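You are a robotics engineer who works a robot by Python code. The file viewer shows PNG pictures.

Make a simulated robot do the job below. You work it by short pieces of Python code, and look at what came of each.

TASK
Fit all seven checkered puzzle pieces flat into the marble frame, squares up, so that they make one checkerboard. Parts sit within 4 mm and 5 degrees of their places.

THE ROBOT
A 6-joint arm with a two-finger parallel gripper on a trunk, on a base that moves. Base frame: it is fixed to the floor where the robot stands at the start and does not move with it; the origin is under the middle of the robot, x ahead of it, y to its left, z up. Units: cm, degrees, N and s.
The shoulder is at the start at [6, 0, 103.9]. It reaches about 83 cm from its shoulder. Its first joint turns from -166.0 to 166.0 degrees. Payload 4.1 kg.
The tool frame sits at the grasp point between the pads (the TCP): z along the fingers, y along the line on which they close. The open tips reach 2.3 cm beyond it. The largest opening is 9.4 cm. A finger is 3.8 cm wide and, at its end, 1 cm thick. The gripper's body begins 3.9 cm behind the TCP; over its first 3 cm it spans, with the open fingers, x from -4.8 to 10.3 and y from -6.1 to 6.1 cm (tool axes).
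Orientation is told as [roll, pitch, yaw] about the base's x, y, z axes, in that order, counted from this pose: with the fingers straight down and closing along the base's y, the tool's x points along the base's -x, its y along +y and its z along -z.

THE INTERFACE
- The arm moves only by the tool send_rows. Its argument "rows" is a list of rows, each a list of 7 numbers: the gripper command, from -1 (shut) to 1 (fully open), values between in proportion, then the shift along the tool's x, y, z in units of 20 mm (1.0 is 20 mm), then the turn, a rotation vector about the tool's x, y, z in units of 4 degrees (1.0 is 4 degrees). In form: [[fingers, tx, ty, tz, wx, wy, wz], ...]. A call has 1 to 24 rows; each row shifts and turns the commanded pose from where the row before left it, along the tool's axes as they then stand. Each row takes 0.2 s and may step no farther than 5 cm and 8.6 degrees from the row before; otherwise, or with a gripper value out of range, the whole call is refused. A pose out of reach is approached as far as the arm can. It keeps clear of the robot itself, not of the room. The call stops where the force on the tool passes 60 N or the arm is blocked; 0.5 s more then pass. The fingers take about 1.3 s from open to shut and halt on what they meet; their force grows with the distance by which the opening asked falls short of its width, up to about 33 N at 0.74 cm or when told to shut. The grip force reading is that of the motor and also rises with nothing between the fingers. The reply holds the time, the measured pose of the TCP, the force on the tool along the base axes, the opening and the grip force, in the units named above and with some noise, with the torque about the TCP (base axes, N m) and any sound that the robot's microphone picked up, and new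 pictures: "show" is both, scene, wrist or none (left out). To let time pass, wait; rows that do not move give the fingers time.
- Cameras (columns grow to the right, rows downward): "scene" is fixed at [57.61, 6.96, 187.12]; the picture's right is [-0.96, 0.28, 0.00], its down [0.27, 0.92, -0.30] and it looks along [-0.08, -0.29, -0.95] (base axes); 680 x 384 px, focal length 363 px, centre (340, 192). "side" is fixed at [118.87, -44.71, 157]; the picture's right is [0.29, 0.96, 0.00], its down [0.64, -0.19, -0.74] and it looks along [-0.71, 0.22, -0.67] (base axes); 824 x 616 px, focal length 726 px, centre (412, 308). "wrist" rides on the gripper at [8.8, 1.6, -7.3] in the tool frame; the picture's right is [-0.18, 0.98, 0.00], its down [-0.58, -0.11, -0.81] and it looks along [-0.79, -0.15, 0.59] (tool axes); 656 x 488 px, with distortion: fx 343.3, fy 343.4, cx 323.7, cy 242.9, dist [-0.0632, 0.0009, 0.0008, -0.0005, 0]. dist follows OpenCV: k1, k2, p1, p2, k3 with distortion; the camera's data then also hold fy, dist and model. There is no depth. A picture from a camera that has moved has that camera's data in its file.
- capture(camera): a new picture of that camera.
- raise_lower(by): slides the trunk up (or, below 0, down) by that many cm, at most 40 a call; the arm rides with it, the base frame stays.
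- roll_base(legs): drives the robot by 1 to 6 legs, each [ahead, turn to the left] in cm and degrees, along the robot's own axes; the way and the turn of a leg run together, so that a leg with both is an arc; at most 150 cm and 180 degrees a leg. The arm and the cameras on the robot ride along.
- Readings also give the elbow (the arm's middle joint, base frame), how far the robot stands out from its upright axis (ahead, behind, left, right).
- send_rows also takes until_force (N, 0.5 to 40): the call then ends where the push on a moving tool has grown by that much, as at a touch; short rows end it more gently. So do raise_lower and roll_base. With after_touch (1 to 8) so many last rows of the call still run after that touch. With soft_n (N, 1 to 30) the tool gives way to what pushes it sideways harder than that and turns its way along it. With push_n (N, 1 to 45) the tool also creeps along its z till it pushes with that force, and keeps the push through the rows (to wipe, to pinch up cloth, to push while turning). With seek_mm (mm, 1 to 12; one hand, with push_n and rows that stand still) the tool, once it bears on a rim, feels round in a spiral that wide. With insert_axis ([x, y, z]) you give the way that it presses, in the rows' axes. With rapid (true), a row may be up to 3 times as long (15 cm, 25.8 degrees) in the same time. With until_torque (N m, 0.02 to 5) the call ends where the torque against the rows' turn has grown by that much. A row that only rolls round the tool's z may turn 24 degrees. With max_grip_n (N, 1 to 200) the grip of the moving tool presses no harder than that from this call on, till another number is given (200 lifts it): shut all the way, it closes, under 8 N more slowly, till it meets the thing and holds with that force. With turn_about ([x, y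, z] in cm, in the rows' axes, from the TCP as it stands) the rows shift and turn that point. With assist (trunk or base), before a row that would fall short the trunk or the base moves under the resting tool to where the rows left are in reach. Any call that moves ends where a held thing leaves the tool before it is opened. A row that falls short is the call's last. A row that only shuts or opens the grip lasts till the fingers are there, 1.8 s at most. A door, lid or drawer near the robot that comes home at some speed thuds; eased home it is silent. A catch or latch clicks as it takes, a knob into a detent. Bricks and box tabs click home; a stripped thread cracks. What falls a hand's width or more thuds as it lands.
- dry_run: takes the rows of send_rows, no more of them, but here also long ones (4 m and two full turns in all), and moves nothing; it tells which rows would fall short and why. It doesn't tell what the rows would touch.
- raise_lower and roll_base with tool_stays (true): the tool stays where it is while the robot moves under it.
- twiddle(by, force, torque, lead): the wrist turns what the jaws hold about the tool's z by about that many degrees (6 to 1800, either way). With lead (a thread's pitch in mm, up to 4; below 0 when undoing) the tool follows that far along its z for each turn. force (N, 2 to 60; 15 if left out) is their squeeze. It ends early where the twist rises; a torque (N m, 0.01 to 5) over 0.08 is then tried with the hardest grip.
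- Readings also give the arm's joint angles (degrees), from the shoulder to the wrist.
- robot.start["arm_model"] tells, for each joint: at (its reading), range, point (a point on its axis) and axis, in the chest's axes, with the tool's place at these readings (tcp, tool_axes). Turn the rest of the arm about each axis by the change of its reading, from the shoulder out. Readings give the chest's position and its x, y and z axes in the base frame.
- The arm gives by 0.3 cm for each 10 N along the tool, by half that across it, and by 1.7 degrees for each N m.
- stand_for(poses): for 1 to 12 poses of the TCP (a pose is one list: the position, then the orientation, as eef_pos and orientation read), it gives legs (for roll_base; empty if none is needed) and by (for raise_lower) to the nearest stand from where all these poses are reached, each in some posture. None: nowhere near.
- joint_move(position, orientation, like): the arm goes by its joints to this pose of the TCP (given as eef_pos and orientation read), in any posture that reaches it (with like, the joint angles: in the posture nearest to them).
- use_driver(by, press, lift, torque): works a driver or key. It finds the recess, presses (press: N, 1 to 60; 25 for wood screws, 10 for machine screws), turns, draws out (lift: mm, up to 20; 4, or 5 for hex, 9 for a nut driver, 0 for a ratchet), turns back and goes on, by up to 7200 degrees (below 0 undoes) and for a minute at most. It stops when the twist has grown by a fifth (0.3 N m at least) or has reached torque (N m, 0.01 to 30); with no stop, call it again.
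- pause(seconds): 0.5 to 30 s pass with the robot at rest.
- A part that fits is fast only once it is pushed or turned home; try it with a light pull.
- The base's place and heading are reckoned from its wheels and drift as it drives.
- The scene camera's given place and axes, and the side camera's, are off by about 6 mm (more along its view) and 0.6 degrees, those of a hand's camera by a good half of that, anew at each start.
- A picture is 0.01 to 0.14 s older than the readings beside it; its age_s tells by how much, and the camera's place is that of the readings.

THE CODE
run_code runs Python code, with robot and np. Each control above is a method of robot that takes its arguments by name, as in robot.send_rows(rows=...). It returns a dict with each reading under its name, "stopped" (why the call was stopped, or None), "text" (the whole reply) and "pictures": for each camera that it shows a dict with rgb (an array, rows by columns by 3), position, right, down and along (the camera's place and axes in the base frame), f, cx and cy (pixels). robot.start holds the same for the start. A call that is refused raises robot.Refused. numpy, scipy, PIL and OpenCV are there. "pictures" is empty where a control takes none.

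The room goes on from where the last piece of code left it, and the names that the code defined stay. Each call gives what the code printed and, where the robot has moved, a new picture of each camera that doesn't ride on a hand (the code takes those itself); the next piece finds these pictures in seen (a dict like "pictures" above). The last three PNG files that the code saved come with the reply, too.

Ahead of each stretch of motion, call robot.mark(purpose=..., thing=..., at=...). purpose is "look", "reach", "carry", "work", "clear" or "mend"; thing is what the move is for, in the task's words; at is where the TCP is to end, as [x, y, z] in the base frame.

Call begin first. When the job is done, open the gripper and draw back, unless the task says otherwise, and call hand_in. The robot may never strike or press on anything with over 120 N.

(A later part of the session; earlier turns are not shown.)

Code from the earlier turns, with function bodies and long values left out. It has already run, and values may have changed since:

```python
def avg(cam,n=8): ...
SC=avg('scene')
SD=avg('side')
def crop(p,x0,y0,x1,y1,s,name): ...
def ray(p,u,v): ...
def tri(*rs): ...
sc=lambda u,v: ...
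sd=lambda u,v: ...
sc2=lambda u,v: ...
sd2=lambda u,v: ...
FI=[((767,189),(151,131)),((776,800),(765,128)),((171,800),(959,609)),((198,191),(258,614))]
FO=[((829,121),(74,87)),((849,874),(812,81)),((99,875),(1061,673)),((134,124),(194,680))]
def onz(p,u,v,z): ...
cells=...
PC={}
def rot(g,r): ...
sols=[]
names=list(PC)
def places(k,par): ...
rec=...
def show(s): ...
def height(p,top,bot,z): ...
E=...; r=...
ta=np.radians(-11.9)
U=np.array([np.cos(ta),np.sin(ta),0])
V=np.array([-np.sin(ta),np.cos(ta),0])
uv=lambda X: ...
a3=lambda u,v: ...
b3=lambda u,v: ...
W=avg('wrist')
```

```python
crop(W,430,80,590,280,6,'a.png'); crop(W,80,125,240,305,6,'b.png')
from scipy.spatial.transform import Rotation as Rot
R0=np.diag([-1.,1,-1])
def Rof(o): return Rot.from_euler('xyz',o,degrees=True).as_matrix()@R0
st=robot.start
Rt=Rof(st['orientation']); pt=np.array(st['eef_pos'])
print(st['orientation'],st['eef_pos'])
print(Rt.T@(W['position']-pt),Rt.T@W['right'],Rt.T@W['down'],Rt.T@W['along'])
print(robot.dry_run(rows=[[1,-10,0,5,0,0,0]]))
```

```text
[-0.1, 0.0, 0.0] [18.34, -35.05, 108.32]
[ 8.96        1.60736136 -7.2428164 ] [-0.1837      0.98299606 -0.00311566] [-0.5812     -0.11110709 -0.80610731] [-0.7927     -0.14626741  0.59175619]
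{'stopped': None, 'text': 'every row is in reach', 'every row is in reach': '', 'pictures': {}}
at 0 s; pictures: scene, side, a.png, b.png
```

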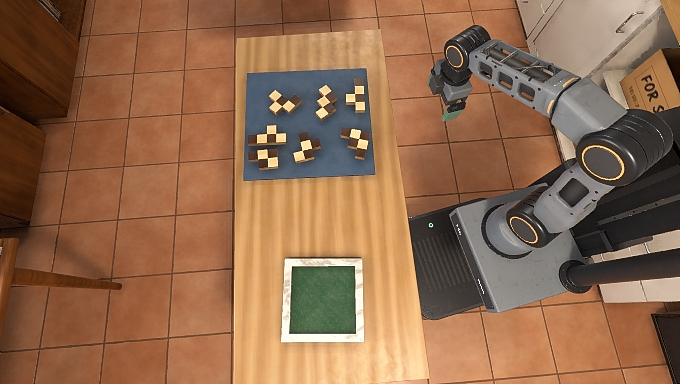

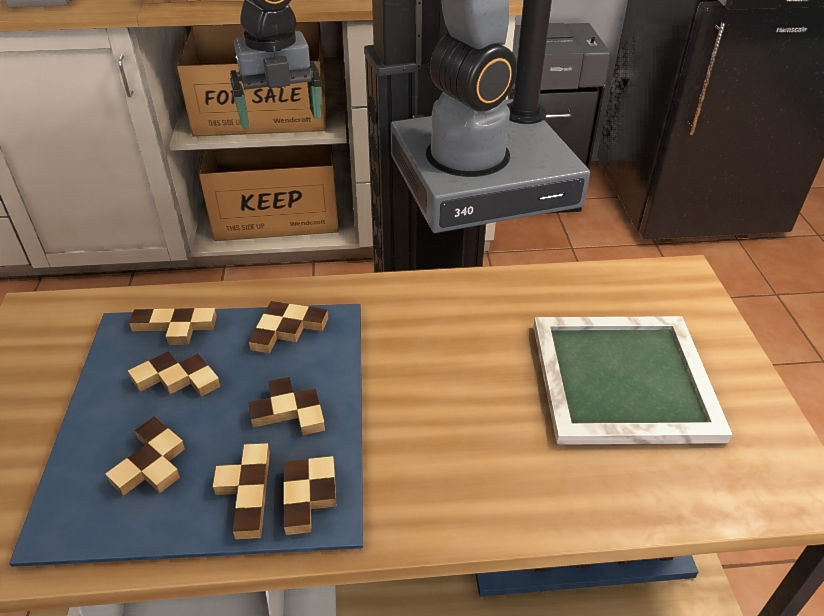

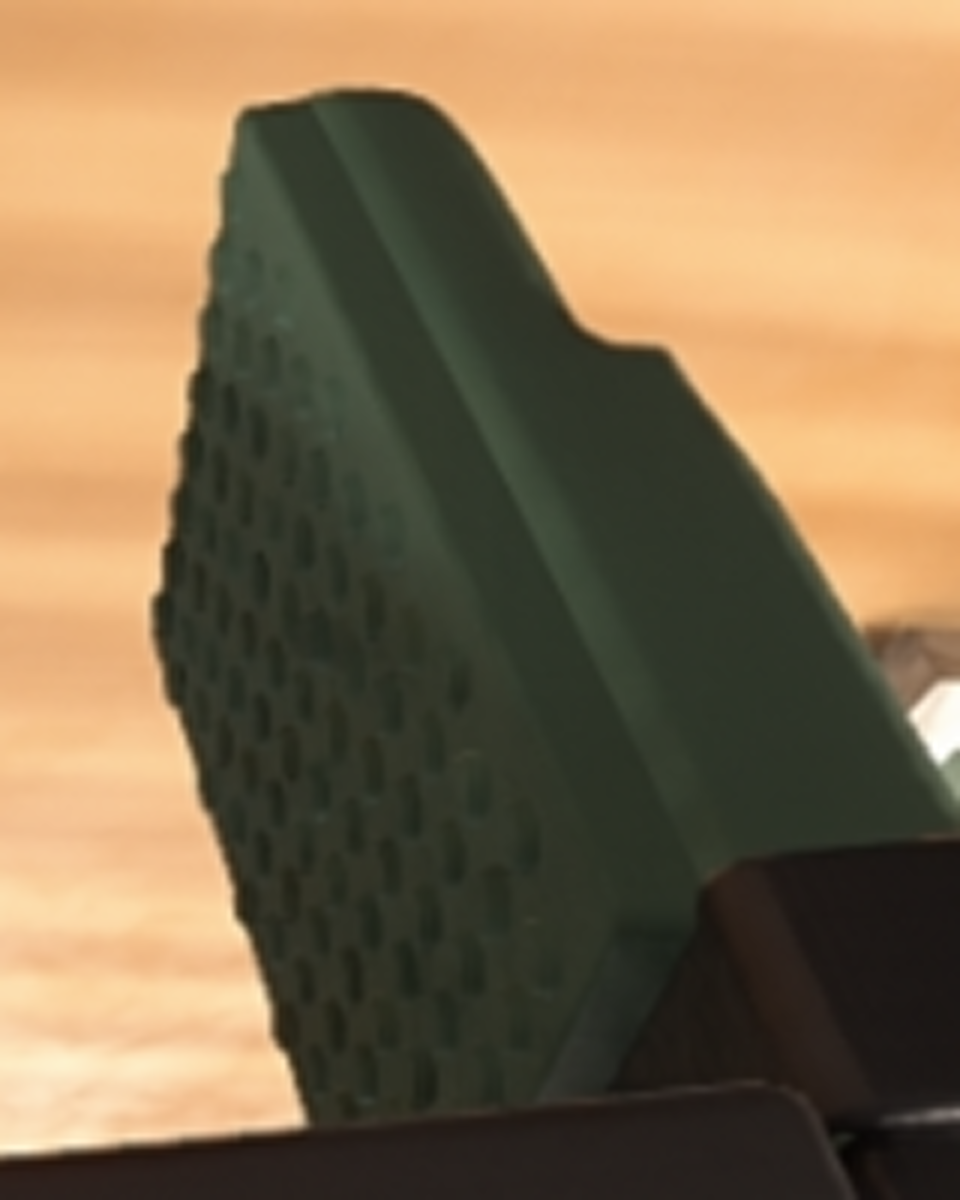

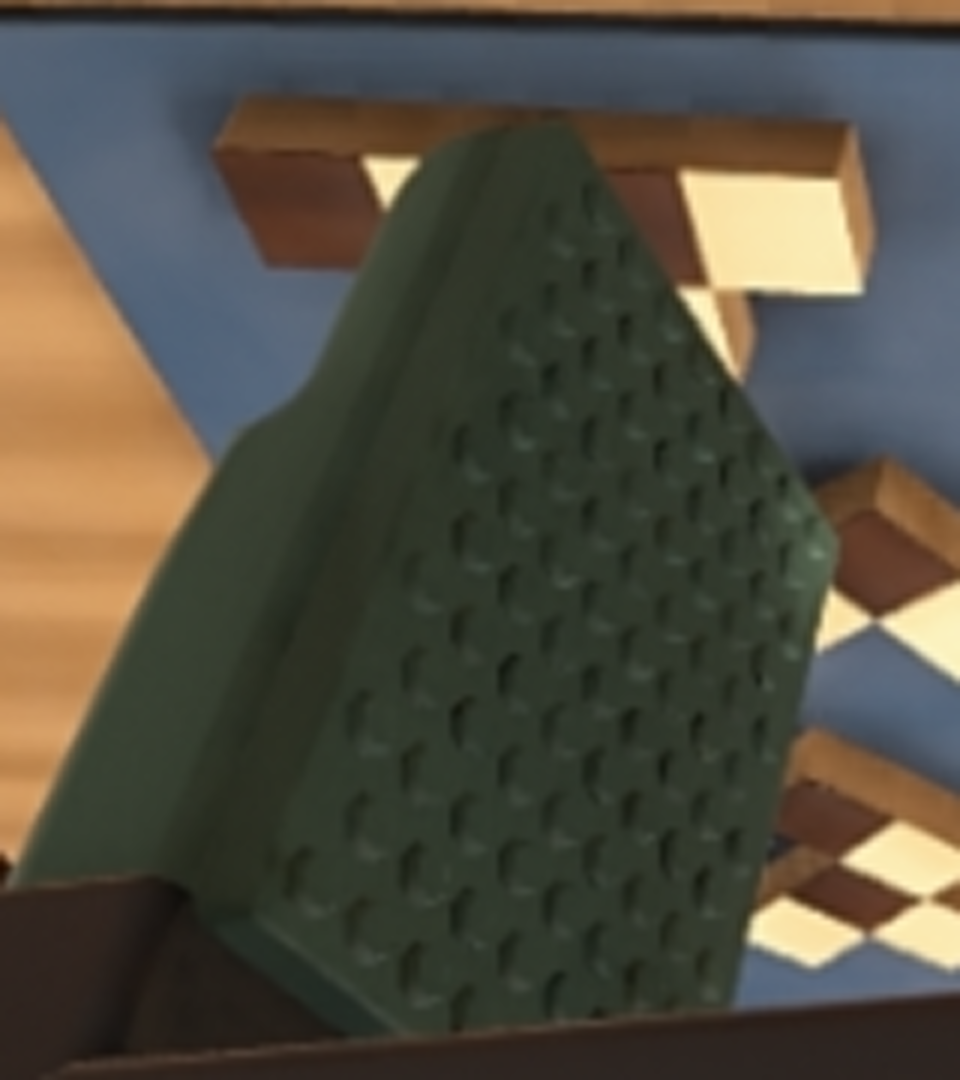

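```python
CT=dict(W); CT['position']=np.array([8.8,1.6,-7.3])
for k in ('right','down','along'): CT[k]=R0.T@W[k]
def ony(p,u,v,y):
    o,d=ray(p,u,v); return o+d*(y-o[1])/d[1]
fa=lambda u,v:(430+(u+.5)/6-.5,80+(v+.5)/6-.5)
fb=lambda u,v:(80+(u+.5)/6-.5,125+(v+.5)/6-.5)
for a in [(242,110),(152,625),(612,928)]: print(ony(CT,*fa(*a),4.72).round(2))
for a in [(570,122),(838,545),(250,912)]: print(ony(CT,*fb(*a),-4.72).round(2))
# grip candidates in piece cell coordinates
def rect_hit(c,hx,hy,cells_,m=0):
    return any(abs(c[0]-3*a)<hx+1.5+m and abs(c[1]-3*b)<hy+1.5+m for a,b in cells_)
def grips(g):
    out=[]; G=np.array(g); com=G.mean(0)*3
    for ax in (0,1):   # closing axis
        o=1-ax
        for t in np.arange(G[:,o].min()*3-1.5,G[:,o].max()*3+1.51,0.25):
            near=[c for c in g if abs(c[o]*3-t)<1.5+1.9+0.3]
            lo=min(c[ax] for c in near); hi=max(c[ax] for c in near)
            if hi-lo>1: continue
            def cov(e):
                iv=[(max(c[o]*3-1.5,t-1.8),min(c[o]*3+1.5,t+1.8)) for c in near if c[ax]==e]
                return min(i[0] for i in iv),max(i[1] for i in iv)
            a,b=cov(lo),cov(hi); ov=min(a[1],b[1])-max(a[0],b[0])
            if ov<1.5: continue
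            c=np.zeros(2); c[o]=t; c[ax]=(lo+hi)*1.5
            out.append(dict(ax=ax,c=c,w=3*(hi-lo+1),ov=ov,off=abs(t-com[o]),offy=abs(c[ax]-com[ax])))
    return out
GR={k:grips(PC[k]['g']) for k in PC}
def fingers_in_board(gr,p):
    r,i,j=p[:3]; out=[]
    for s in (-1,1):
        c=gr['c'].copy(); c[gr['ax']]+=s*(gr['w']/2+1.2)
        c=np.array(rot([tuple(c)],r)[0])+3*np.array([i,j]); ax=(gr['ax']+r)%2
        out.append((c,)+((0.7,1.9) if ax==0 else (1.9,0.7)))
    return out
import itertools
s=sols[0]
for k in GR:
    print(k,PC[k]['g'])
    seen_={}
    for gr in GR[k]:
        gr['blk']=frozenset(q for q in s if q!=k and any(rect_hit(*f,s[q][3],0.3) for f in fingers_in_board(gr,s[k])))
        seen_.setdefault((gr['ax'],gr['w'],gr['c'][gr['ax']],gr['blk']),[]).append(gr)
    for key,L in seen_.items():
        print('   ',key[:3],sorted(key[3]),[(float(g['c'][1-g['ax']]),round(float(g['ov']),1),round(float(g['off']),1)) for g in L])
```

```text
[2.92 4.72 1.59]
[-0.63  4.72  1.75]
[ 2.83  4.72 -3.21]
[ 2.56 -4.72  2.2 ]
[-1.12 -4.72  2.15]
[ 2.57 -4.72 -3.  ]
Ya [(0, 0), (0, 1), (0, 2), (0, 3), (1, 2)]
    (0, 3, np.float64(0.0)) ['Fa'] [(-1.5, 1.8, 6.3), (-1.25, 2.0, 6.1), (-1.0, 2.3, 5.8), (-0.75, 2.5, 5.6), (-0.5, 2.8, 5.3), (-0.25, 3.0, 5.1), (0.0, 3.3, 4.8), (0.25, 3.5, 4.6), (0.5, 3.6, 4.3), (0.75, 3.6, 4.1), (1.0, 3.6, 3.8), (1.25, 3.6, 3.6), (1.5, 3.6, 3.3), (1.75, 3.6, 3.1), (2.0, 3.6, 2.8), (2.25, 3.6, 2.6)]
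    (0, 6, np.float64(1.5)) ['Fb'] [(4.25, 1.5, 0.6), (4.5, 1.8, 0.3), (4.75, 2.0, 0.1), (5.0, 2.3, 0.2), (5.25, 2.5, 0.4), (5.5, 2.8, 0.7), (5.75, 3.0, 0.9), (6.0, 3.0, 1.2), (6.25, 3.0, 1.4), (6.5, 2.8, 1.7), (6.75, 2.5, 1.9), (7.0, 2.3, 2.2), (7.25, 2.0, 2.4), (7.5, 1.8, 2.7), (7.75, 1.5, 2.9)]
    (0, 3, np.float64(0.0)) ['Fb'] [(9.75, 2.5, 4.9), (10.0, 2.3, 5.2), (10.25, 2.1, 5.4), (10.5, 1.8, 5.7)]
    (1, 3, np.float64(6.0)) ['Fa', 'Fb'] [(3.75, 2.5, 3.1), (4.0, 2.3, 3.4), (4.25, 2.0, 3.6), (4.5, 1.8, 3.9)]
S [(0, 0), (0, 1), (0, 2), (1, 0), (1, 1), (2, 0)]
    (0, 6, np.float64(1.5)) ['W'] [(3.75, 2.5, 1.8), (4.0, 2.3, 2.0), (4.25, 2.0, 2.2), (4.5, 1.8, 2.5), (4.75, 1.5, 2.8)]
    (0, 3, np.float64(0.0)) ['W'] [(6.75, 2.5, 4.8), (7.0, 2.3, 5.0), (7.25, 2.0, 5.2), (7.5, 1.8, 5.5)]
    (1, 6, np.float64(1.5)) ['Fb', 'P', 'W'] [(3.75, 2.5, 1.8), (4.0, 2.3, 2.0), (4.25, 2.0, 2.2), (4.5, 1.8, 2.5), (4.75, 1.5, 2.8)]
    (1, 3, np.float64(0.0)) ['Fa', 'Fb', 'W'] [(6.75, 2.5, 4.8), (7.0, 2.3, 5.0), (7.25, 2.0, 5.2), (7.5, 1.8, 5.5)]
W [(0, 0), (0, 1), (1, 1), (1, 2), (2, 2)]
    (0, 3, np.float64(0.0)) ['S'] [(-1.5, 1.8, 5.1), (-1.25, 2.0, 4.8), (-1.0, 2.3, 4.6), (-0.75, 2.5, 4.3)]
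    (0, 6, np.float64(1.5)) ['S'] [(1.25, 1.5, 2.3), (1.5, 1.8, 2.1), (1.75, 2.0, 1.8), (2.0, 2.3, 1.6), (2.25, 2.5, 1.3)]
    (0, 6, np.float64(4.5)) ['Fb', 'S', 'Yb'] [(6.75, 2.5, 3.2), (7.0, 2.3, 3.4), (7.25, 2.0, 3.7), (7.5, 1.8, 3.9)]
    (1, 6, np.float64(1.5)) ['Yb'] [(-1.5, 1.8, 3.9), (-1.25, 2.0, 3.7), (-1.0, 2.3, 3.4), (-0.75, 2.5, 3.2)]
    (1, 6, np.float64(4.5)) ['Fa', 'S', 'Yb'] [(3.75, 2.5, 1.3), (4.0, 2.3, 1.6), (4.25, 2.0, 1.8), (4.5, 1.8, 2.1), (4.75, 1.5, 2.3)]
    (1, 3, np.float64(6.0)) ['Fa', 'Fb', 'S'] [(6.75, 2.5, 4.3), (7.0, 2.3, 4.6), (7.25, 2.0, 4.8), (7.5, 1.8, 5.1)]
Fa [(0, 0), (1, 0), (1, -1), (1, 1), (2, 1)]
    (0, 3, np.float64(3.0)) ['Fb', 'Ya'] [(-4.5, 1.8, 5.1), (-4.25, 2.0, 4.8), (-4.0, 2.3, 4.6), (-3.75, 2.5, 4.3)]
    (0, 6, np.float64(1.5)) ['S', 'W', 'Ya'] [(-1.75, 1.6, 2.4), (-1.5, 1.8, 2.1), (-1.25, 2.0, 1.9), (-1.0, 2.3, 1.6), (-0.75, 2.5, 1.4)]
    (0, 6, np.float64(4.5)) ['Yb'] [(3.75, 2.5, 3.1), (4.0, 2.3, 3.4), (4.25, 2.0, 3.6), (4.5, 1.8, 3.9)]
    (1, 3, np.float64(0.0)) ['Fb', 'S', 'W', 'Yb'] [(-1.5, 1.8, 4.5), (-1.25, 2.0, 4.2), (-1.0, 2.3, 4.0), (-0.75, 2.5, 3.8)]
    (1, 3, np.float64(3.0)) ['Ya', 'Yb'] [(6.75, 2.5, 3.8), (7.0, 2.3, 4.0), (7.25, 2.0, 4.2), (7.5, 1.8, 4.5)]
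Fb [(0, 0), (1, 0), (1, -1), (1, -2), (2, -1)]
    (0, 3, np.float64(3.0)) ['Fa', 'S', 'W'] [(-7.5, 1.8, 5.1), (-7.25, 2.0, 4.8), (-7.0, 2.3, 4.6), (-6.75, 2.5, 4.3)]
    (0, 6, np.float64(4.5)) ['Fa', 'P', 'S', 'Ya'] [(-4.75, 1.5, 2.3), (-4.5, 1.8, 2.1), (-4.25, 2.0, 1.8), (-4.0, 2.3, 1.6), (-3.75, 2.5, 1.3)]
    (0, 6, np.float64(1.5)) ['P', 'Ya'] [(0.75, 2.5, 3.2), (1.0, 2.3, 3.4), (1.25, 2.0, 3.7), (1.5, 1.8, 3.9)]
    (1, 3, np.float64(0.0)) ['Ya'] [(-1.5, 1.8, 4.5), (-1.25, 2.0, 4.2), (-1.0, 2.3, 4.0), (-0.75, 2.5, 3.8)]
    (1, 3, np.float64(-3.0)) ['P', 'S'] [(6.75, 2.5, 3.8), (7.0, 2.3, 4.0), (7.25, 2.0, 4.2), (7.5, 1.8, 4.5)]
Yb [(0, 0), (1, 0), (2, 0), (3, 0), (1, -1)]
    (0, 3, np.float64(3.0)) ['Fa', 'W'] [(-4.5, 1.8, 3.9), (-4.25, 2.0, 3.6), (-4.0, 2.3, 3.4), (-3.75, 2.5, 3.1)]
    (1, 3, np.float64(0.0)) ['W'] [(-1.5, 1.8, 5.7), (-1.25, 2.0, 5.4), (-1.0, 2.3, 5.2), (-0.75, 2.5, 4.9)]
    (1, 6, np.float64(-1.5)) ['Fa', 'W'] [(1.25, 1.5, 2.9), (1.5, 1.8, 2.7), (1.75, 2.0, 2.4), (2.0, 2.3, 2.2), (2.25, 2.5, 1.9), (2.5, 2.8, 1.7), (2.75, 3.0, 1.4), (3.0, 3.0, 1.2), (3.25, 3.0, 0.9), (3.5, 2.8, 0.7)]
    (1, 6, np.float64(-1.5)) ['Fa'] [(3.75, 2.5, 0.4), (4.0, 2.3, 0.2), (4.25, 2.0, 0.1), (4.5, 1.8, 0.3), (4.75, 1.5, 0.6)]
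    (1, 3, np.float64(0.0)) ['Fa'] [(6.75, 3.6, 2.6), (7.0, 3.6, 2.8), (7.25, 3.6, 3.1), (7.5, 3.6, 3.3), (7.75, 3.6, 3.6), (8.0, 3.6, 3.8), (8.25, 3.6, 4.1), (8.5, 3.6, 4.3), (8.75, 3.5, 4.6), (9.0, 3.3, 4.8), (9.25, 3.0, 5.1), (9.5, 2.8, 5.3), (9.75, 2.5, 5.6), (10.0, 2.3, 5.8), (10.25, 2.1, 6.1), (10.5, 1.8, 6.3)]
P [(0, 0), (0, 1), (1, 1), (1, 0), (2, 0)]
    (0, 6, np.float64(1.5)) ['Fb', 'S'] [(3.75, 2.5, 2.5), (4.0, 2.3, 2.8), (4.25, 2.0, 3.0), (4.5, 1.8, 3.3)]
    (1, 6, np.float64(1.5)) ['S'] [(-1.5, 1.8, 3.9), (-1.25, 2.0, 3.7), (-1.0, 2.3, 3.4), (-0.75, 2.5, 3.2), (-0.5, 2.8, 2.9), (-0.25, 3.0, 2.7), (0.0, 3.3, 2.4), (0.25, 3.5, 2.2), (0.5, 3.6, 1.9), (0.75, 3.6, 1.7), (1.0, 3.6, 1.4), (1.25, 3.6, 1.2), (1.5, 3.6, 0.9), (1.75, 3.6, 0.7), (2.0, 3.6, 0.4), (2.25, 3.6, 0.2), (2.5, 3.6, 0.1), (2.75, 3.5, 0.3), (3.0, 3.3, 0.6), (3.25, 3.0, 0.8), (3.5, 2.8, 1.1), (3.75, 2.5, 1.3), (4.0, 2.3, 1.6), (4.25, 2.0, 1.8), (4.5, 1.8, 2.1), (4.75, 1.5, 2.3)]
    (1, 3, np.float64(0.0)) ['Fb'] [(6.75, 2.5, 4.3), (7.0, 2.3, 4.6), (7.25, 2.0, 4.8), (7.5, 1.8, 5.1)]
at 0 s; pictures: none, as the robot has not moved
```

```python
FR=np.array([61.6,3.71,np.radians(-16.15)])
def R2(t): return np.array([[np.cos(t),-np.sin(t)],[np.sin(t),np.cos(t)]])
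wrap=lambda a:(a+180)%360-180
GRIP={'Fb':(0,6,(4.5,-4.0)),'P':(1,6,(1.75,1.5)),'S':(0,6,(1.5,4.0)),'W':(1,6,(-1.0,1.5)),'Yb':(1,3,(7.2,0)),'Ya':(0,3,(0,1.8)),'Fa':(0,6,(1.5,-1.0))}
order=['Fb','P','S','W','Yb','Ya','Fa']
def target_pose(p,FR,s=3.0):
    r,i,j=p[:3]; o=FR[:2]+R2(FR[2])@(s*(np.array([i,j])-2.5)); return np.array([o[0],o[1],FR[2]+r*np.pi/2])
def grip_pose(k,pose):
    ax,w,c=GRIP[k]; return pose[:2]+R2(pose[2])@np.array(c), wrap(np.degrees(pose[2])+(90 if ax==0 else 0))
for n,s in enumerate(sols):
    pts=[];print('sol',n)
    for k in order:
        a,ya=grip_pose(k,PC[k]['pose']); b,yb=grip_pose(k,target_pose(s[k],FR)); pts+=[a,b]
        print('  ',k,a.round(1),round(ya),b.round(1),round(yb),'turn',round(wrap(yb-ya)))
    pts=np.array(pts)
    for us in (14,16,18):
        best=min((np.linalg.norm(pts-(us*U+vs*V)[:2],axis=1).max(),vs) for vs in np.arange(-25,-5,.5)); print('   us',us,best)
```

```text
sol 0
   Fb [ 59.4 -60.6] 123 [62.6  7.1] 74 turn -49
   P [ 66.9 -41.8] -9 [68.8  7.9] 164 turn 173
   S [ 38.4 -37.9] 61 [66.7 -0.4] -106 turn -167
   W [ 41.2 -59.3] 22 [65.  -6.1] 74 turn 52
   Yb [ 68.1 -49.1] -13 [54.  -1.9] 164 turn 177
   Ya [ 31.3 -58.5] 75 [54.5  6.1] 74 turn -1
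   Fa [ 52.4 -43.7] 88 [58.6  4.1] -106 turn 166
   us 14 (np.float64(64.98778157658404), np.float64(-17.5))
   us 16 (np.float64(63.09922367952629), np.float64(-17.0))
   us 18 (np.float64(61.304411469033234), np.float64(-16.5))
sol 1
   Fb [ 59.4 -60.6] 123 [60.6  0.3] -106 turn 131
   P [ 66.9 -41.8] -9 [54.4 -0.5] -16 turn -7
   S [ 38.4 -37.9] 61 [56.5  7.8] 74 turn 13
   W [ 41.2 -59.3] 22 [58.2 13.5] -106 turn -128
   Yb [ 68.1 -49.1] -13 [69.2  9.3] -16 turn -3
   Ya [ 31.3 -58.5] 75 [68.7  1.3] -106 turn 179
   Fa [ 52.4 -43.7] 88 [64.6  3.4] 74 turn -14
   us 14 (np.float64(65.28348460113024), np.float64(-16.0))
   us 16 (np.float64(63.456399138453605), np.float64(-16.0))
   us 18 (np.float64(61.598217869976864), np.float64(-15.5))
sol 2
   Fb [ 59.4 -60.6] 123 [58.2  4.7] 164 turn 41
   P [ 66.9 -41.8] -9 [57.4 10.9] -106 turn -97
   S [ 38.4 -37.9] 61 [65.7  8.8] -16 turn -77
   W [ 41.2 -59.3] 22 [71.4  7.1] 164 turn 142
   Yb [ 68.1 -49.1] -13 [67.2 -3.9] -106 turn -93
   Ya [ 31.3 -58.5] 75 [59.2 -3.4] 164 turn 89
   Fa [ 52.4 -43.7] 88 [61.2  0.7] -16 turn -104
   us 14 (np.float64(65.64108525632389), np.float64(-15.0))
   us 16 (np.float64(63.807514269107266), np.float64(-14.5))
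   us 18 (np.float64(62.06866797339927), np.float64(-14.0))
sol 3
   Fb [ 59.4 -60.6] 123 [65.   2.7] -16 turn -139
   P [ 66.9 -41.8] -9 [65.8 -3.5] 74 turn 83
   S [ 38.4 -37.9] 61 [57.5 -1.4] 164 turn 103
   W [ 41.2 -59.3] 22 [51.8  0.3] -16 turn -38
   Yb [ 68.1 -49.1] -13 [56.  11.3] 74 turn 87
   Ya [ 31.3 -58.5] 75 [64.  10.8] -16 turn -91
   Fa [ 52.4 -43.7] 88 [62.   6.7] 164 turn 76
   us 14 (np.float64(64.18481327618936), np.float64(-20.5))
   us 16 (np.float64(62.34217025130749), np.float64(-20.0))
   us 18 (np.float64(60.571256574378076), np.float64(-19.5))
at 0 s; pictures: none, as the robot has not moved
```

```python
SOL=sols[3]
robot.mark(purpose='reach',thing='checkered puzzle pieces',at=[17.4,-59.4,108.3])
r=robot.roll_base(legs=[[0,-62]]); print(r['text'])
W1=avg('wrist',4); crop(W1,0,0,656,300,2,'a.png')
print({a:b for a,b in W1.items() if a!='rgb'})
```

```text
t: 6.5
eef_pos: [-9.09, -38.53, 108.21]
orientation: [-0.1, 0.0, -41.0]
wrist_force: [0.8, -0.3, 0.5]
moment: [0.0, 0.02, -0.01]
grip_width: 9.44
grasp_force: 0.0
joint angles: [70.6, 1.7, 0.0, 109.8, 0.0, 68.4, -70.6]
elbow: [3.15, -8.03, 134.98]
trunk travel left (down, up): [-46.9, 12.1]
robot x, y, heading: [0.34, 0.14, -41.0]
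stands out: [26.3, 26.3, 26.8, 41.2]
chest position: [-0.08, -0.07, 103.84]
chest axes: [[0.7561, -0.6544, 0.0], [0.6544, 0.7561, 0.0], [0.0, 0.0, 1.0]]
stops so far: 1
stopped in leg 1: the robot was blocked (the scanner: something stands in the base's way); the commanded pose is now the measured one
{'position': array([-14.88, -31.49, 115.51]), 'right': array([ 7.826e-01,  6.226e-01, -2.000e-04]), 'down': array([ 0.3682, -0.4625,  0.8066]), 'along': array([ 0.502 , -0.6312, -0.5911]), 'f': 343.3, 'cx': 323.7, 'cy': 242.9, 'fy': 343.4, 'dist': array([-0.0632,  0.0009,  0.0008, -0.0005,  0.    ]), 'model': 'radial', 'age_s': 0.023}
at 6 s; pictures: scene, side, a.png
```

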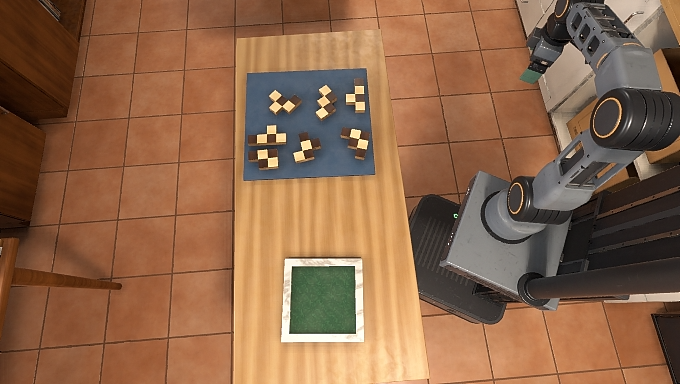

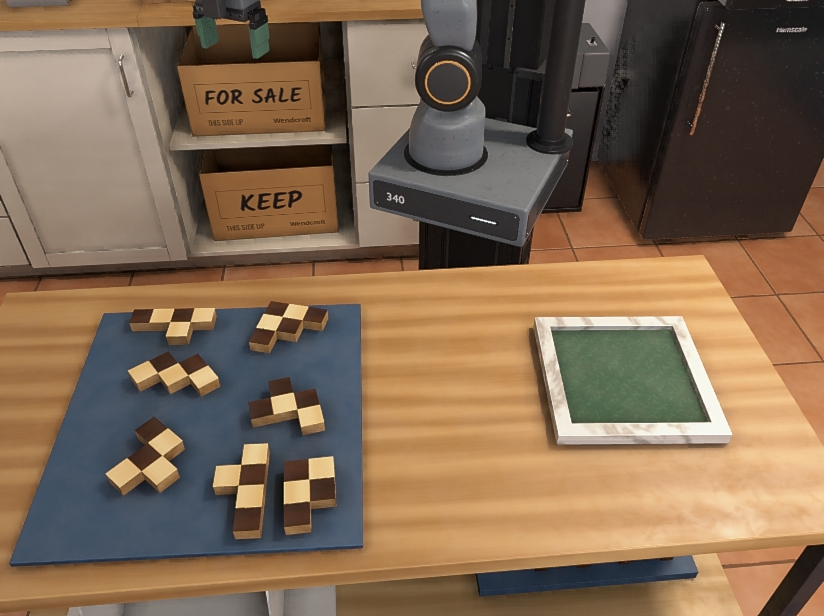

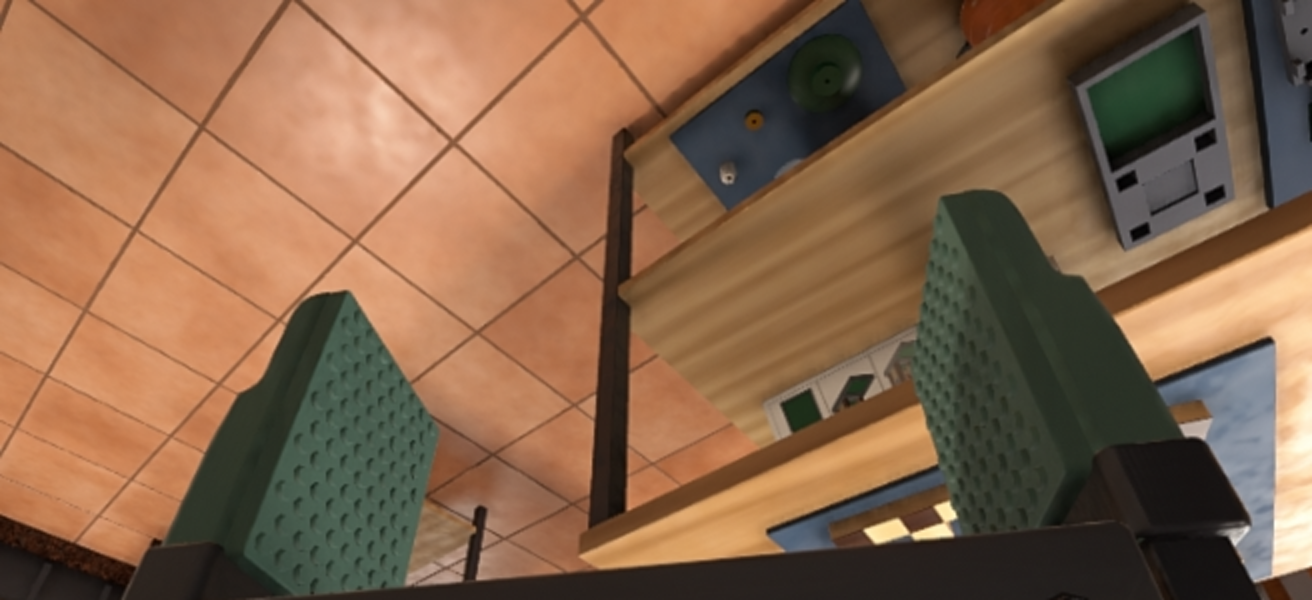

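```python
h2=lambda u,v:((u+.5)/2-.5,(v+.5)/2-.5)
def onplane(p,u,v,n,c):
    o,d=ray(p,u,v); return o+d*(c-o@n)/(d@n)
print('foot',[uv(onz(W1,*h2(*a),0)) for a in [(625,128),(613,137),(633,138)]])
print('table corner',uv(onz(W1,*h2(581,555),81.2)),uv(onz(W1,*h2(1311,221),81.2)))
for v0 in (-76,-74,-72):
    print(v0,[uv(onplane(W1,*h2(*a),V,v0)) for a in [(624,155),(618,291)]])
for z in (8,10,12,14): print(z,[uv(onz(W1,*h2(*a),z)) for a in [(624,155),(826,0)]])
for z in (42,44,46,48): print(z,[uv(onz(W1,*h2(*a),z)) for a in [(618,291),(1066,0)]])
crop(W1,270,40,400,290,5,'a.png')
cur=r
def rows_to(p0,Ra,p1,Rb,g=1):
    return [g]+list(Ra.T@(np.array(p1)-p0)/2)+list(Rot.from_matrix(Ra.T@Rb).as_rotvec(degrees=True)/4)
p0=np.array(r['eef_pos']);Ra=Rof(r['orientation'])
sh=np.array(r['chest position'])+6*np.array(r['chest axes'][0])
d=(p0-sh);d[2]=0;d/=np.linalg.norm(d)
for z in (85,89):
  for L in (61,62,63,64,64.5,65,65.5):
    print(z,L,robot.dry_run(rows=[rows_to(p0,Ra,np.r_[(sh+L*d)[:2],z],Ra)])['text'])
```

```text
foot [array([ 32.4, -72.4,   0. ]), array([ 32.3, -75. ,   0. ]), array([ 34.6, -72.5,   0. ])]
table corner [ 32.6 -76.   81.2] [ 32.4 -17.1  81.2]
-76 [array([ 36.3, -76. ,  -1. ]), array([ 36.3, -76. ,  36.9])]
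-74 [array([ 34.2, -74. ,   4.5]), array([ 34.2, -74. ,  40.6])]
-72 [array([ 32.1, -72. ,  10. ]), array([ 32. , -72. ,  44.3])]
8 [array([ 32.8, -72.7,   8. ]), array([ 33.4, -36.4,   8. ])]
10 [array([ 32.1, -72. ,  10. ]), array([ 32.6, -36.3,  10. ])]
12 [array([ 31.3, -71.3,  12. ]), array([ 31.8, -36.3,  12. ])]
14 [array([ 30.6, -70.6,  14. ]), array([ 31.1, -36.2,  14. ])]
42 [array([ 33.4, -73.2,  42. ]), array([ 34.2, -17.2,  42. ])]
44 [array([ 32.2, -72.2,  44. ]), array([ 33.1, -17.6,  44. ])]
46 [array([ 31.1, -71.1,  46. ]), array([ 31.9, -18.1,  46. ])]
48 [array([ 30., -70.,  48.]), array([ 30.8, -18.6,  48. ])]
85 61 every row is in reach
85 62 every row is in reach
85 63 every row is in reach
85 64 every row is in reach
85 64.5 every row is in reach
85 65 every row is in reach
85 65.5 every row is in reach
89 61 every row is in reach
89 62 every row is in reach
89 63 every row is in reach
89 64 every row is in reach
89 64.5 every row is in reach
89 65 every row is in reach
89 65.5 would fall short: row 1 (row 1: the arm is stretched; short by 0.4 cm and 0.0 degrees; no clear posture reaches the last pose from here; it does with the tool turned by [-23.0, 20.0, 0.0] degrees about the base axes; with assist the robot looks for a place from which the rows are in reach)
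at 6 s; pictures: scene, side, a.png
```

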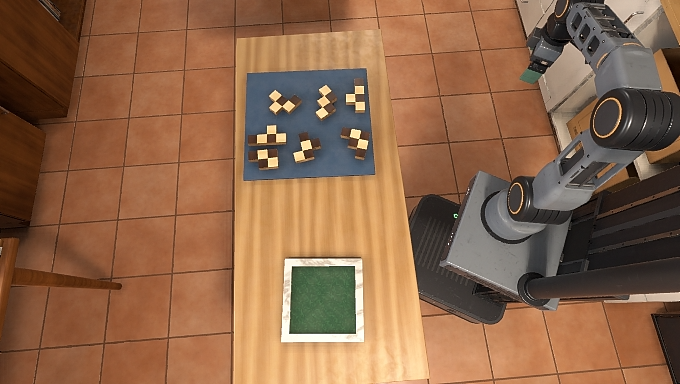

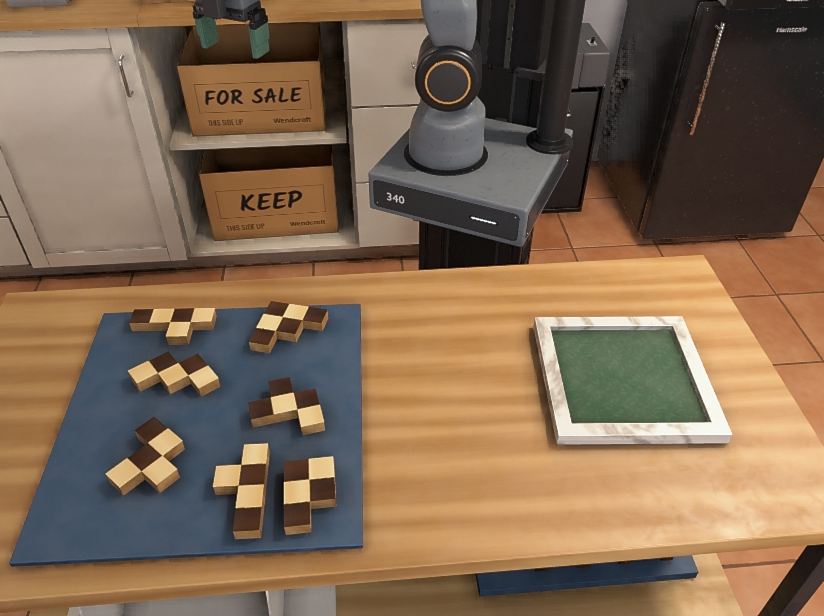

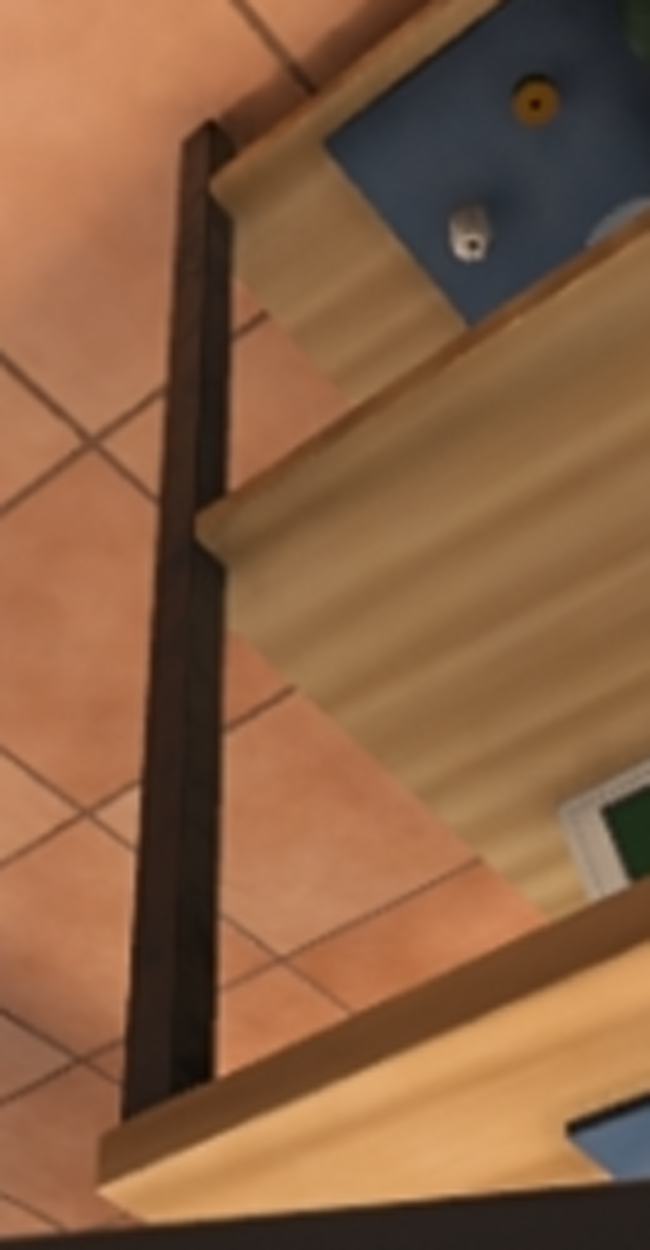

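```python
res=[]
for n,s in enumerate(sols):
  for vs in np.arange(-25,-11,1.):
    sh=(12.3*U+vs*V)[:2]; opt={}
    for k in GR:
        tp=target_pose(s[k],FR); pp=PC[k]['pose']; b={}
        for gr in GR[k]:
            if gr['ov']<2.2 or gr['off']>4.7: continue
            a_=np.linalg.norm(pp[:2]+R2(pp[2])@gr['c']-sh); b_=np.linalg.norm(tp[:2]+R2(tp[2])@gr['c']-sh)
            c=max(a_,b_+0.7)
            if gr['blk'] not in b or c<b[gr['blk']][0]: b[gr['blk']]=(c,a_,b_,gr)
        opt[k]=b
    from functools import lru_cache
    @lru_cache(None)
    def f(placed):
        if len(placed)==7: return ((),())
        best=None
        for k in names:
            if k in placed: continue
            c=[v for bl,v in opt[k].items() if len(placed)==6 or not (bl&placed)]
            if not c: continue
            v=min(c,key=lambda v:v[0]); sub=f(placed|{k})
            if sub is None: continue
            cost=tuple(sorted(sub[0]+(v[0],),reverse=True))
            if best is None or cost<best[0]: best=(cost,((k,v),)+sub[1])
        return best
    b=f(frozenset()); res.append((b[0],n,vs,b[1]))
res.sort(key=lambda a:a[0])
for c,n,vs,L in res[:14]:
    print(n,vs,np.round(c[:4],1)); print('    ',[(k,v[3]['ax'],v[3]['w'],v[3]['c'].tolist(),round(float(v[1]),1),round(float(v[2]),1)) for k,v in L])
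```

```text
0 -13.0 [63.3 63.2 62.3 59.9]
     [('P', 0, 6, [1.5, 4.0], 62.5, 62.5), ('S', 0, 6, [1.5, 4.0], 36.8, 59.2), ('W', 1, 6, [-1.0, 1.5], 54.4, 56.4), ('Fb', 1, 3, [-1.0, 0.0], 62.3, 56.3), ('Ya', 0, 3, [0.0, 0.25], 49.7, 48.9), ('Fa', 0, 6, [4.5, 4.0], 51.9, 47.5), ('Yb', 1, 6, [2.0, -1.5], 63.3, 51.8)]
0 -12.0 [63.7 62.9 62.7 59.5]
     [('P', 0, 6, [1.5, 4.0], 62.7, 62.0), ('S', 0, 6, [1.5, 4.0], 37.3, 58.8), ('W', 1, 6, [-1.0, 1.5], 55.0, 56.0), ('Fb', 1, 3, [-1.0, 0.0], 62.9, 55.7), ('Ya', 0, 3, [0.0, 1.25], 49.7, 49.0), ('Fa', 0, 6, [4.5, 4.0], 52.1, 47.0), ('Yb', 1, 6, [2.0, -1.5], 63.7, 51.4)]
1 -12.0 [63.7 63.7 62.4 61.7]
     [('Fb', 0, 6, [1.5, 1.0], 62.4, 53.3), ('Ya', 0, 3, [0.0, 2.25], 49.0, 61.0), ('Fa', 0, 6, [4.5, 3.75], 52.3, 63.0), ('P', 1, 6, [-1.0, 1.5], 61.0, 44.7), ('S', 0, 6, [1.5, 3.75], 37.3, 51.7), ('W', 1, 6, [-0.75, 1.5], 55.1, 55.9), ('Yb', 1, 6, [2.0, -1.5], 63.7, 59.1)]
0 -14.0 [63.7 63.  61.8 60.4]
     [('P', 0, 6, [1.5, 4.0], 62.4, 63.0), ('S', 0, 6, [1.5, 4.0], 36.4, 59.7), ('W', 1, 6, [-1.0, 1.5], 53.7, 56.8), ('Fb', 1, 3, [-1.0, 0.0], 61.8, 57.0), ('Ya', 0, 3, [0.0, 0.25], 48.9, 49.5), ('Fa', 0, 6, [4.5, 4.0], 51.6, 48.0), ('Yb', 1, 6, [2.0, -1.5], 63.0, 52.3)]
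2 -21.0 [63.7 63.3 62.5 62.3]
     [('Yb', 0, 3, [3.0, -4.0], 62.5, 61.8), ('W', 1, 3, [7.0, 6.0], 48.9, 61.6), ('Fa', 0, 3, [3.0, -4.0], 51.8, 55.3), ('Ya', 0, 6, [1.5, 7.0], 40.6, 52.1), ('Fb', 1, 3, [6.75, -3.0], 63.7, 58.6), ('P', 1, 6, [1.0, 1.5], 61.4, 60.8), ('S', 1, 6, [4.0, 1.5], 36.5, 62.6)]
2 -22.0 [64.  63.4 63.1 62.9]
     [('Yb', 0, 3, [3.0, -4.0], 62.2, 62.4), ('W', 1, 3, [7.0, 6.0], 48.5, 62.2), ('Fa', 0, 3, [3.0, -4.0], 51.6, 55.9), ('Ya', 0, 6, [1.5, 7.0], 40.0, 52.7), ('Fb', 1, 3, [6.75, -3.0], 63.4, 59.3), ('P', 1, 6, [1.5, 1.5], 61.8, 61.2), ('S', 1, 6, [4.0, 1.5], 36.2, 63.3)]
1 -16.0 [64.  60.4 60.1 60.1]
     [('P', 1, 6, [-1.0, 1.5], 60.1, 46.8), ('S', 0, 6, [1.5, 3.75], 35.6, 54.2), ('W', 1, 6, [-0.75, 1.5], 52.5, 58.6), ('Yb', 1, 6, [3.75, -1.5], 64.0, 62.8), ('Fa', 0, 3, [3.0, -4.0], 53.4, 59.4), ('Ya', 0, 6, [1.5, 7.0], 43.8, 59.0), ('Fb', 0, 6, [1.5, 1.0], 60.4, 54.9)]
2 -20.0 [64.1 62.7 62.7 61.7]
     [('Yb', 0, 3, [3.0, -3.75], 62.7, 61.5), ('W', 1, 3, [7.0, 6.0], 49.3, 61.0), ('Fa', 0, 3, [3.0, -4.0], 52.1, 54.7), ('Ya', 0, 6, [1.5, 7.0], 41.2, 51.5), ('Fb', 1, 3, [6.75, -3.0], 64.1, 57.9), ('P', 1, 6, [0.5, 1.5], 61.0, 60.5), ('S', 1, 6, [4.0, 1.5], 36.9, 62.0)]
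1 -20.0 [64.1 63.7 62.1 61.7]
     [('Ya', 1, 3, [4.0, 6.0], 43.8, 59.5), ('Fa', 1, 3, [-1.0, 0.0], 46.8, 61.0), ('Fb', 1, 3, [6.75, -3.0], 64.1, 54.9), ('P', 1, 6, [-1.0, 1.5], 59.5, 49.3), ('S', 0, 6, [1.5, 3.75], 34.3, 56.9), ('W', 1, 6, [-0.75, 1.5], 50.0, 61.4), ('Yb', 0, 3, [3.0, -4.0], 62.8, 63.0)]
1 -17.0 [64.1 60.6 60.2 60. ]
     [('P', 1, 6, [-1.0, 1.5], 59.9, 47.4), ('S', 0, 6, [1.5, 3.75], 35.3, 54.9), ('W', 1, 6, [-0.75, 1.5], 51.8, 59.3), ('Yb', 1, 6, [3.75, -1.5], 63.7, 63.4), ('Fa', 0, 3, [3.0, -4.0], 53.0, 59.9), ('Ya', 0, 6, [1.5, 7.0], 43.1, 59.5), ('Fb', 0, 6, [1.5, 1.0], 59.9, 55.4)]
1 -13.0 [64.2 63.3 62.1 61.9]
     [('Fb', 0, 6, [1.5, 1.0], 61.9, 53.7), ('Ya', 0, 3, [0.0, 2.25], 48.2, 61.4), ('Fa', 0, 6, [4.5, 3.75], 52.0, 63.5), ('P', 1, 6, [-1.0, 1.5], 60.8, 45.2), ('S', 0, 6, [1.5, 3.75], 36.9, 52.3), ('W', 1, 6, [-0.75, 1.5], 54.4, 56.5), ('Yb', 1, 6, [2.0, -1.5], 63.3, 59.7)]
0 -15.0 [64.3 62.6 61.2 60.8]
     [('P', 0, 6, [1.5, 4.0], 62.2, 63.6), ('S', 0, 6, [1.5, 4.0], 36.0, 60.1), ('W', 1, 6, [-1.0, 1.5], 53.0, 57.1), ('Fb', 1, 3, [-1.0, 0.0], 61.2, 57.7), ('Ya', 0, 3, [0.0, 0.25], 48.1, 50.1), ('Fa', 0, 6, [4.5, 4.0], 51.4, 48.6), ('Yb', 1, 6, [2.0, -1.5], 62.6, 52.8)]
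3 -12.0 [64.3 63.7 61.  59.5]
     [('Fb', 0, 6, [1.5, 0.75], 62.7, 63.6), ('Ya', 0, 3, [0.0, 0.25], 50.5, 58.8), ('Fa', 0, 6, [4.5, 4.0], 52.1, 54.6), ('P', 1, 6, [-1.0, 1.5], 61.0, 56.0), ('S', 0, 6, [1.5, 4.0], 37.3, 49.7), ('W', 1, 6, [-1.0, 1.5], 55.0, 44.7), ('Yb', 1, 6, [2.0, -1.5], 63.7, 50.6)]
1 -15.0 [64.3 60.9 60.3 59.6]
     [('P', 1, 6, [-1.0, 1.5], 60.3, 46.3), ('S', 0, 6, [1.5, 3.75], 36.0, 53.6), ('W', 1, 6, [-0.75, 1.5], 53.1, 57.9), ('Yb', 1, 6, [3.75, -1.5], 64.3, 62.2), ('Fa', 0, 3, [3.0, -4.0], 53.7, 58.9), ('Ya', 0, 6, [1.5, 7.0], 44.5, 58.6), ('Fb', 0, 6, [1.5, 1.0], 60.9, 54.5)]
at 6 s; pictures: none, as the robot has not moved
```

```python
SOL=sols[0]
robot.mark(purpose='reach',thing='checkered puzzle pieces',at=[14.4,-53.2,108.3])
r=robot.roll_base(legs=[[-4.5,0],[0,-61],[16.4,0],[0,90]]); print(r['text'])
W2=avg('wrist',4); crop(W2,0,0,656,300,2,'a.png')
print(uv(np.array(r['chest position'])),np.degrees(np.arctan2(r['chest axes'][0][1],r['chest axes'][0][0])))
```

```text
t: 14.9
eef_pos: [4.88, -50.51, 108.27]
orientation: [0.0, 0.0, -9.8]
wrist_force: [-0.2, 0.7, 0.8]
moment: [-0.03, 0.0, 0.01]
grip_width: 9.44
grasp_force: 0.1
joint angles: [70.6, 1.7, 0.0, 109.9, 0.0, 68.4, -70.6]
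elbow: [-0.63, -18.33, 135.12]
trunk travel left (down, up): [-46.9, 12.1]
robot x, y, heading: [-7.44, -12.82, -9.8]
stands out: [25.9, 25.5, 26.8, 41.2]
chest position: [-7.38, -12.74, 103.9]
chest axes: [[0.9855, -0.1698, 0.0001], [0.1698, 0.9855, 0.0], [-0.0001, 0.0, 1.0]]
stops so far: 1
[ -4.6 -14.  103.9] -9.775982101158403
at 15 s; pictures: scene, side, a.png
```

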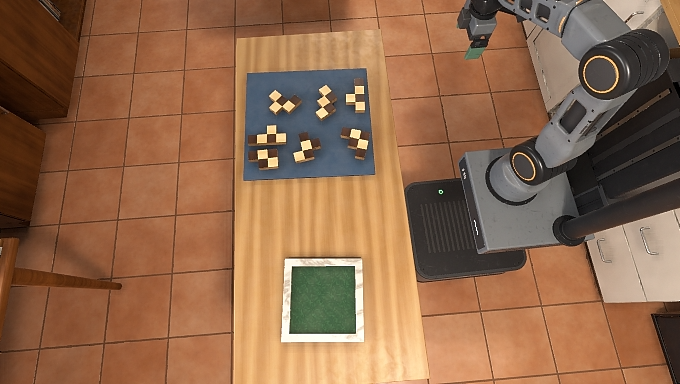

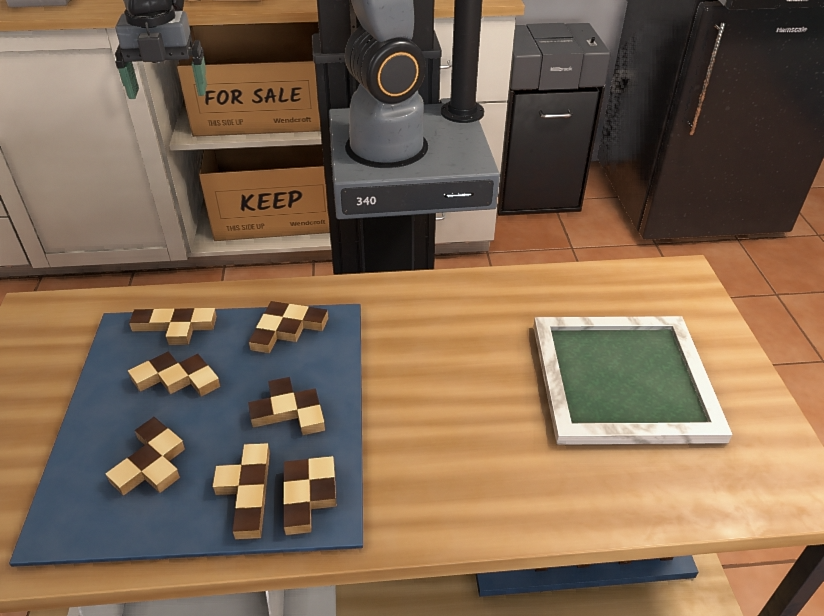

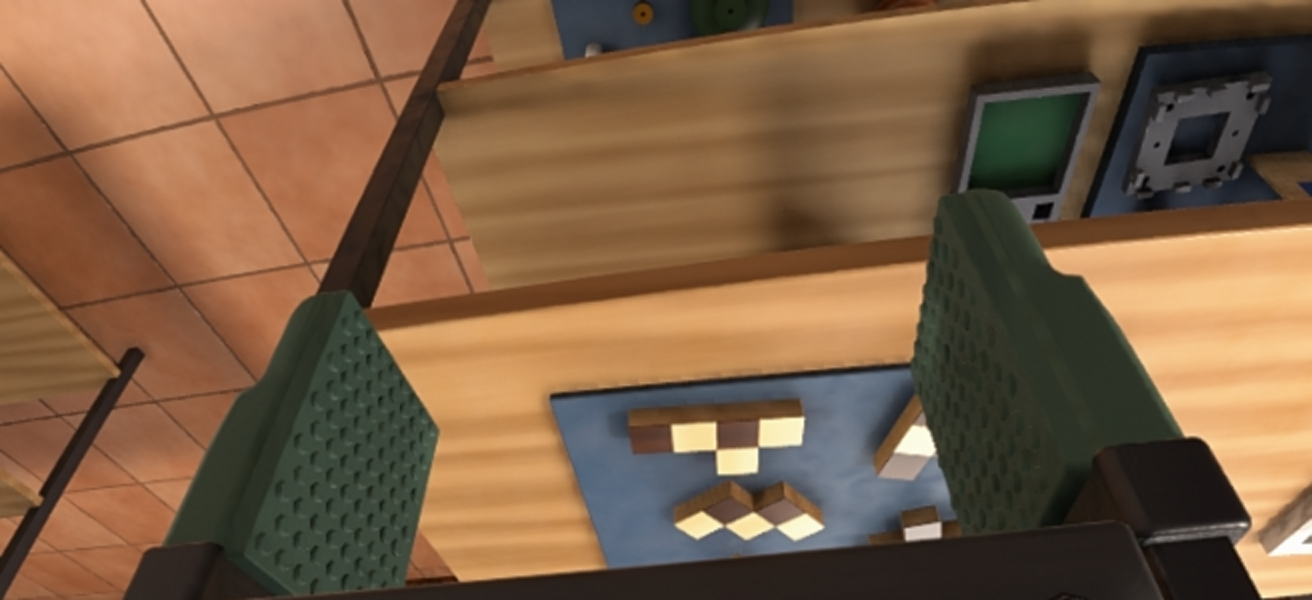

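```python
print('W2 edge',[uv(onz(W2,*h2(*a),81.2)) for a in [(380,328),(650,292),(925,259),(1045,248),(1311,225)]])
print('W2 mat corner',uv(onz(W2,*h2(551,399),81.6)),'Ya X',uv(onz(W2,*h2(716,450),83.4)),uv(onz(W2,*h2(759,448),83.4)))
print('W edge',[uv(onz(W,*h2(*a),81.2)) for a in [(0,138),(500,120),(900,130),(1311,158)]])
print('W mat corner',uv(onz(W,*h2(143,258),81.6)),'Ya X',uv(onz(W,*fb(713,287),83.4)))
print('tri',uv(np.array([27.16,-65.65,81.68])),uv(np.array([34.22,-55.82,83.6])),uv(np.array([34.99,-52.94,83.6])))
S1=avg('scene',4); D1=avg('side',4)
crop(S1,390,130,600,300,5,'a.png'); crop(D1,310,90,520,230,5,'b.png')
```

```text
W2 edge [array([ 32.7, -68.6,  81.2]), array([ 32.6, -50.9,  81.2]), array([ 32.5, -34.5,  81.2]), array([ 32.6, -27.5,  81.2]), array([ 32.6, -11.6,  81.2])]
W2 mat corner [ 40.5 -59.2  81.6] Ya X [ 45.8 -47.9  83.4] [ 46.  -44.8  83.4]
W edge [array([ 32.6, -64.4,  81.2]), array([ 32.3, -37.7,  81.2]), array([ 32.3, -17.6,  81.2]), array([32. ,  5.6, 81.2])]
W mat corner [ 40.1 -60.1  81.6] Ya X [ 45.4 -45.7  83.4]
tri [ 40.1 -58.6  81.7] [ 45.  -47.6  83.6] [ 45.2 -44.6  83.6]
at 15 s; pictures: a.png, b.png
```

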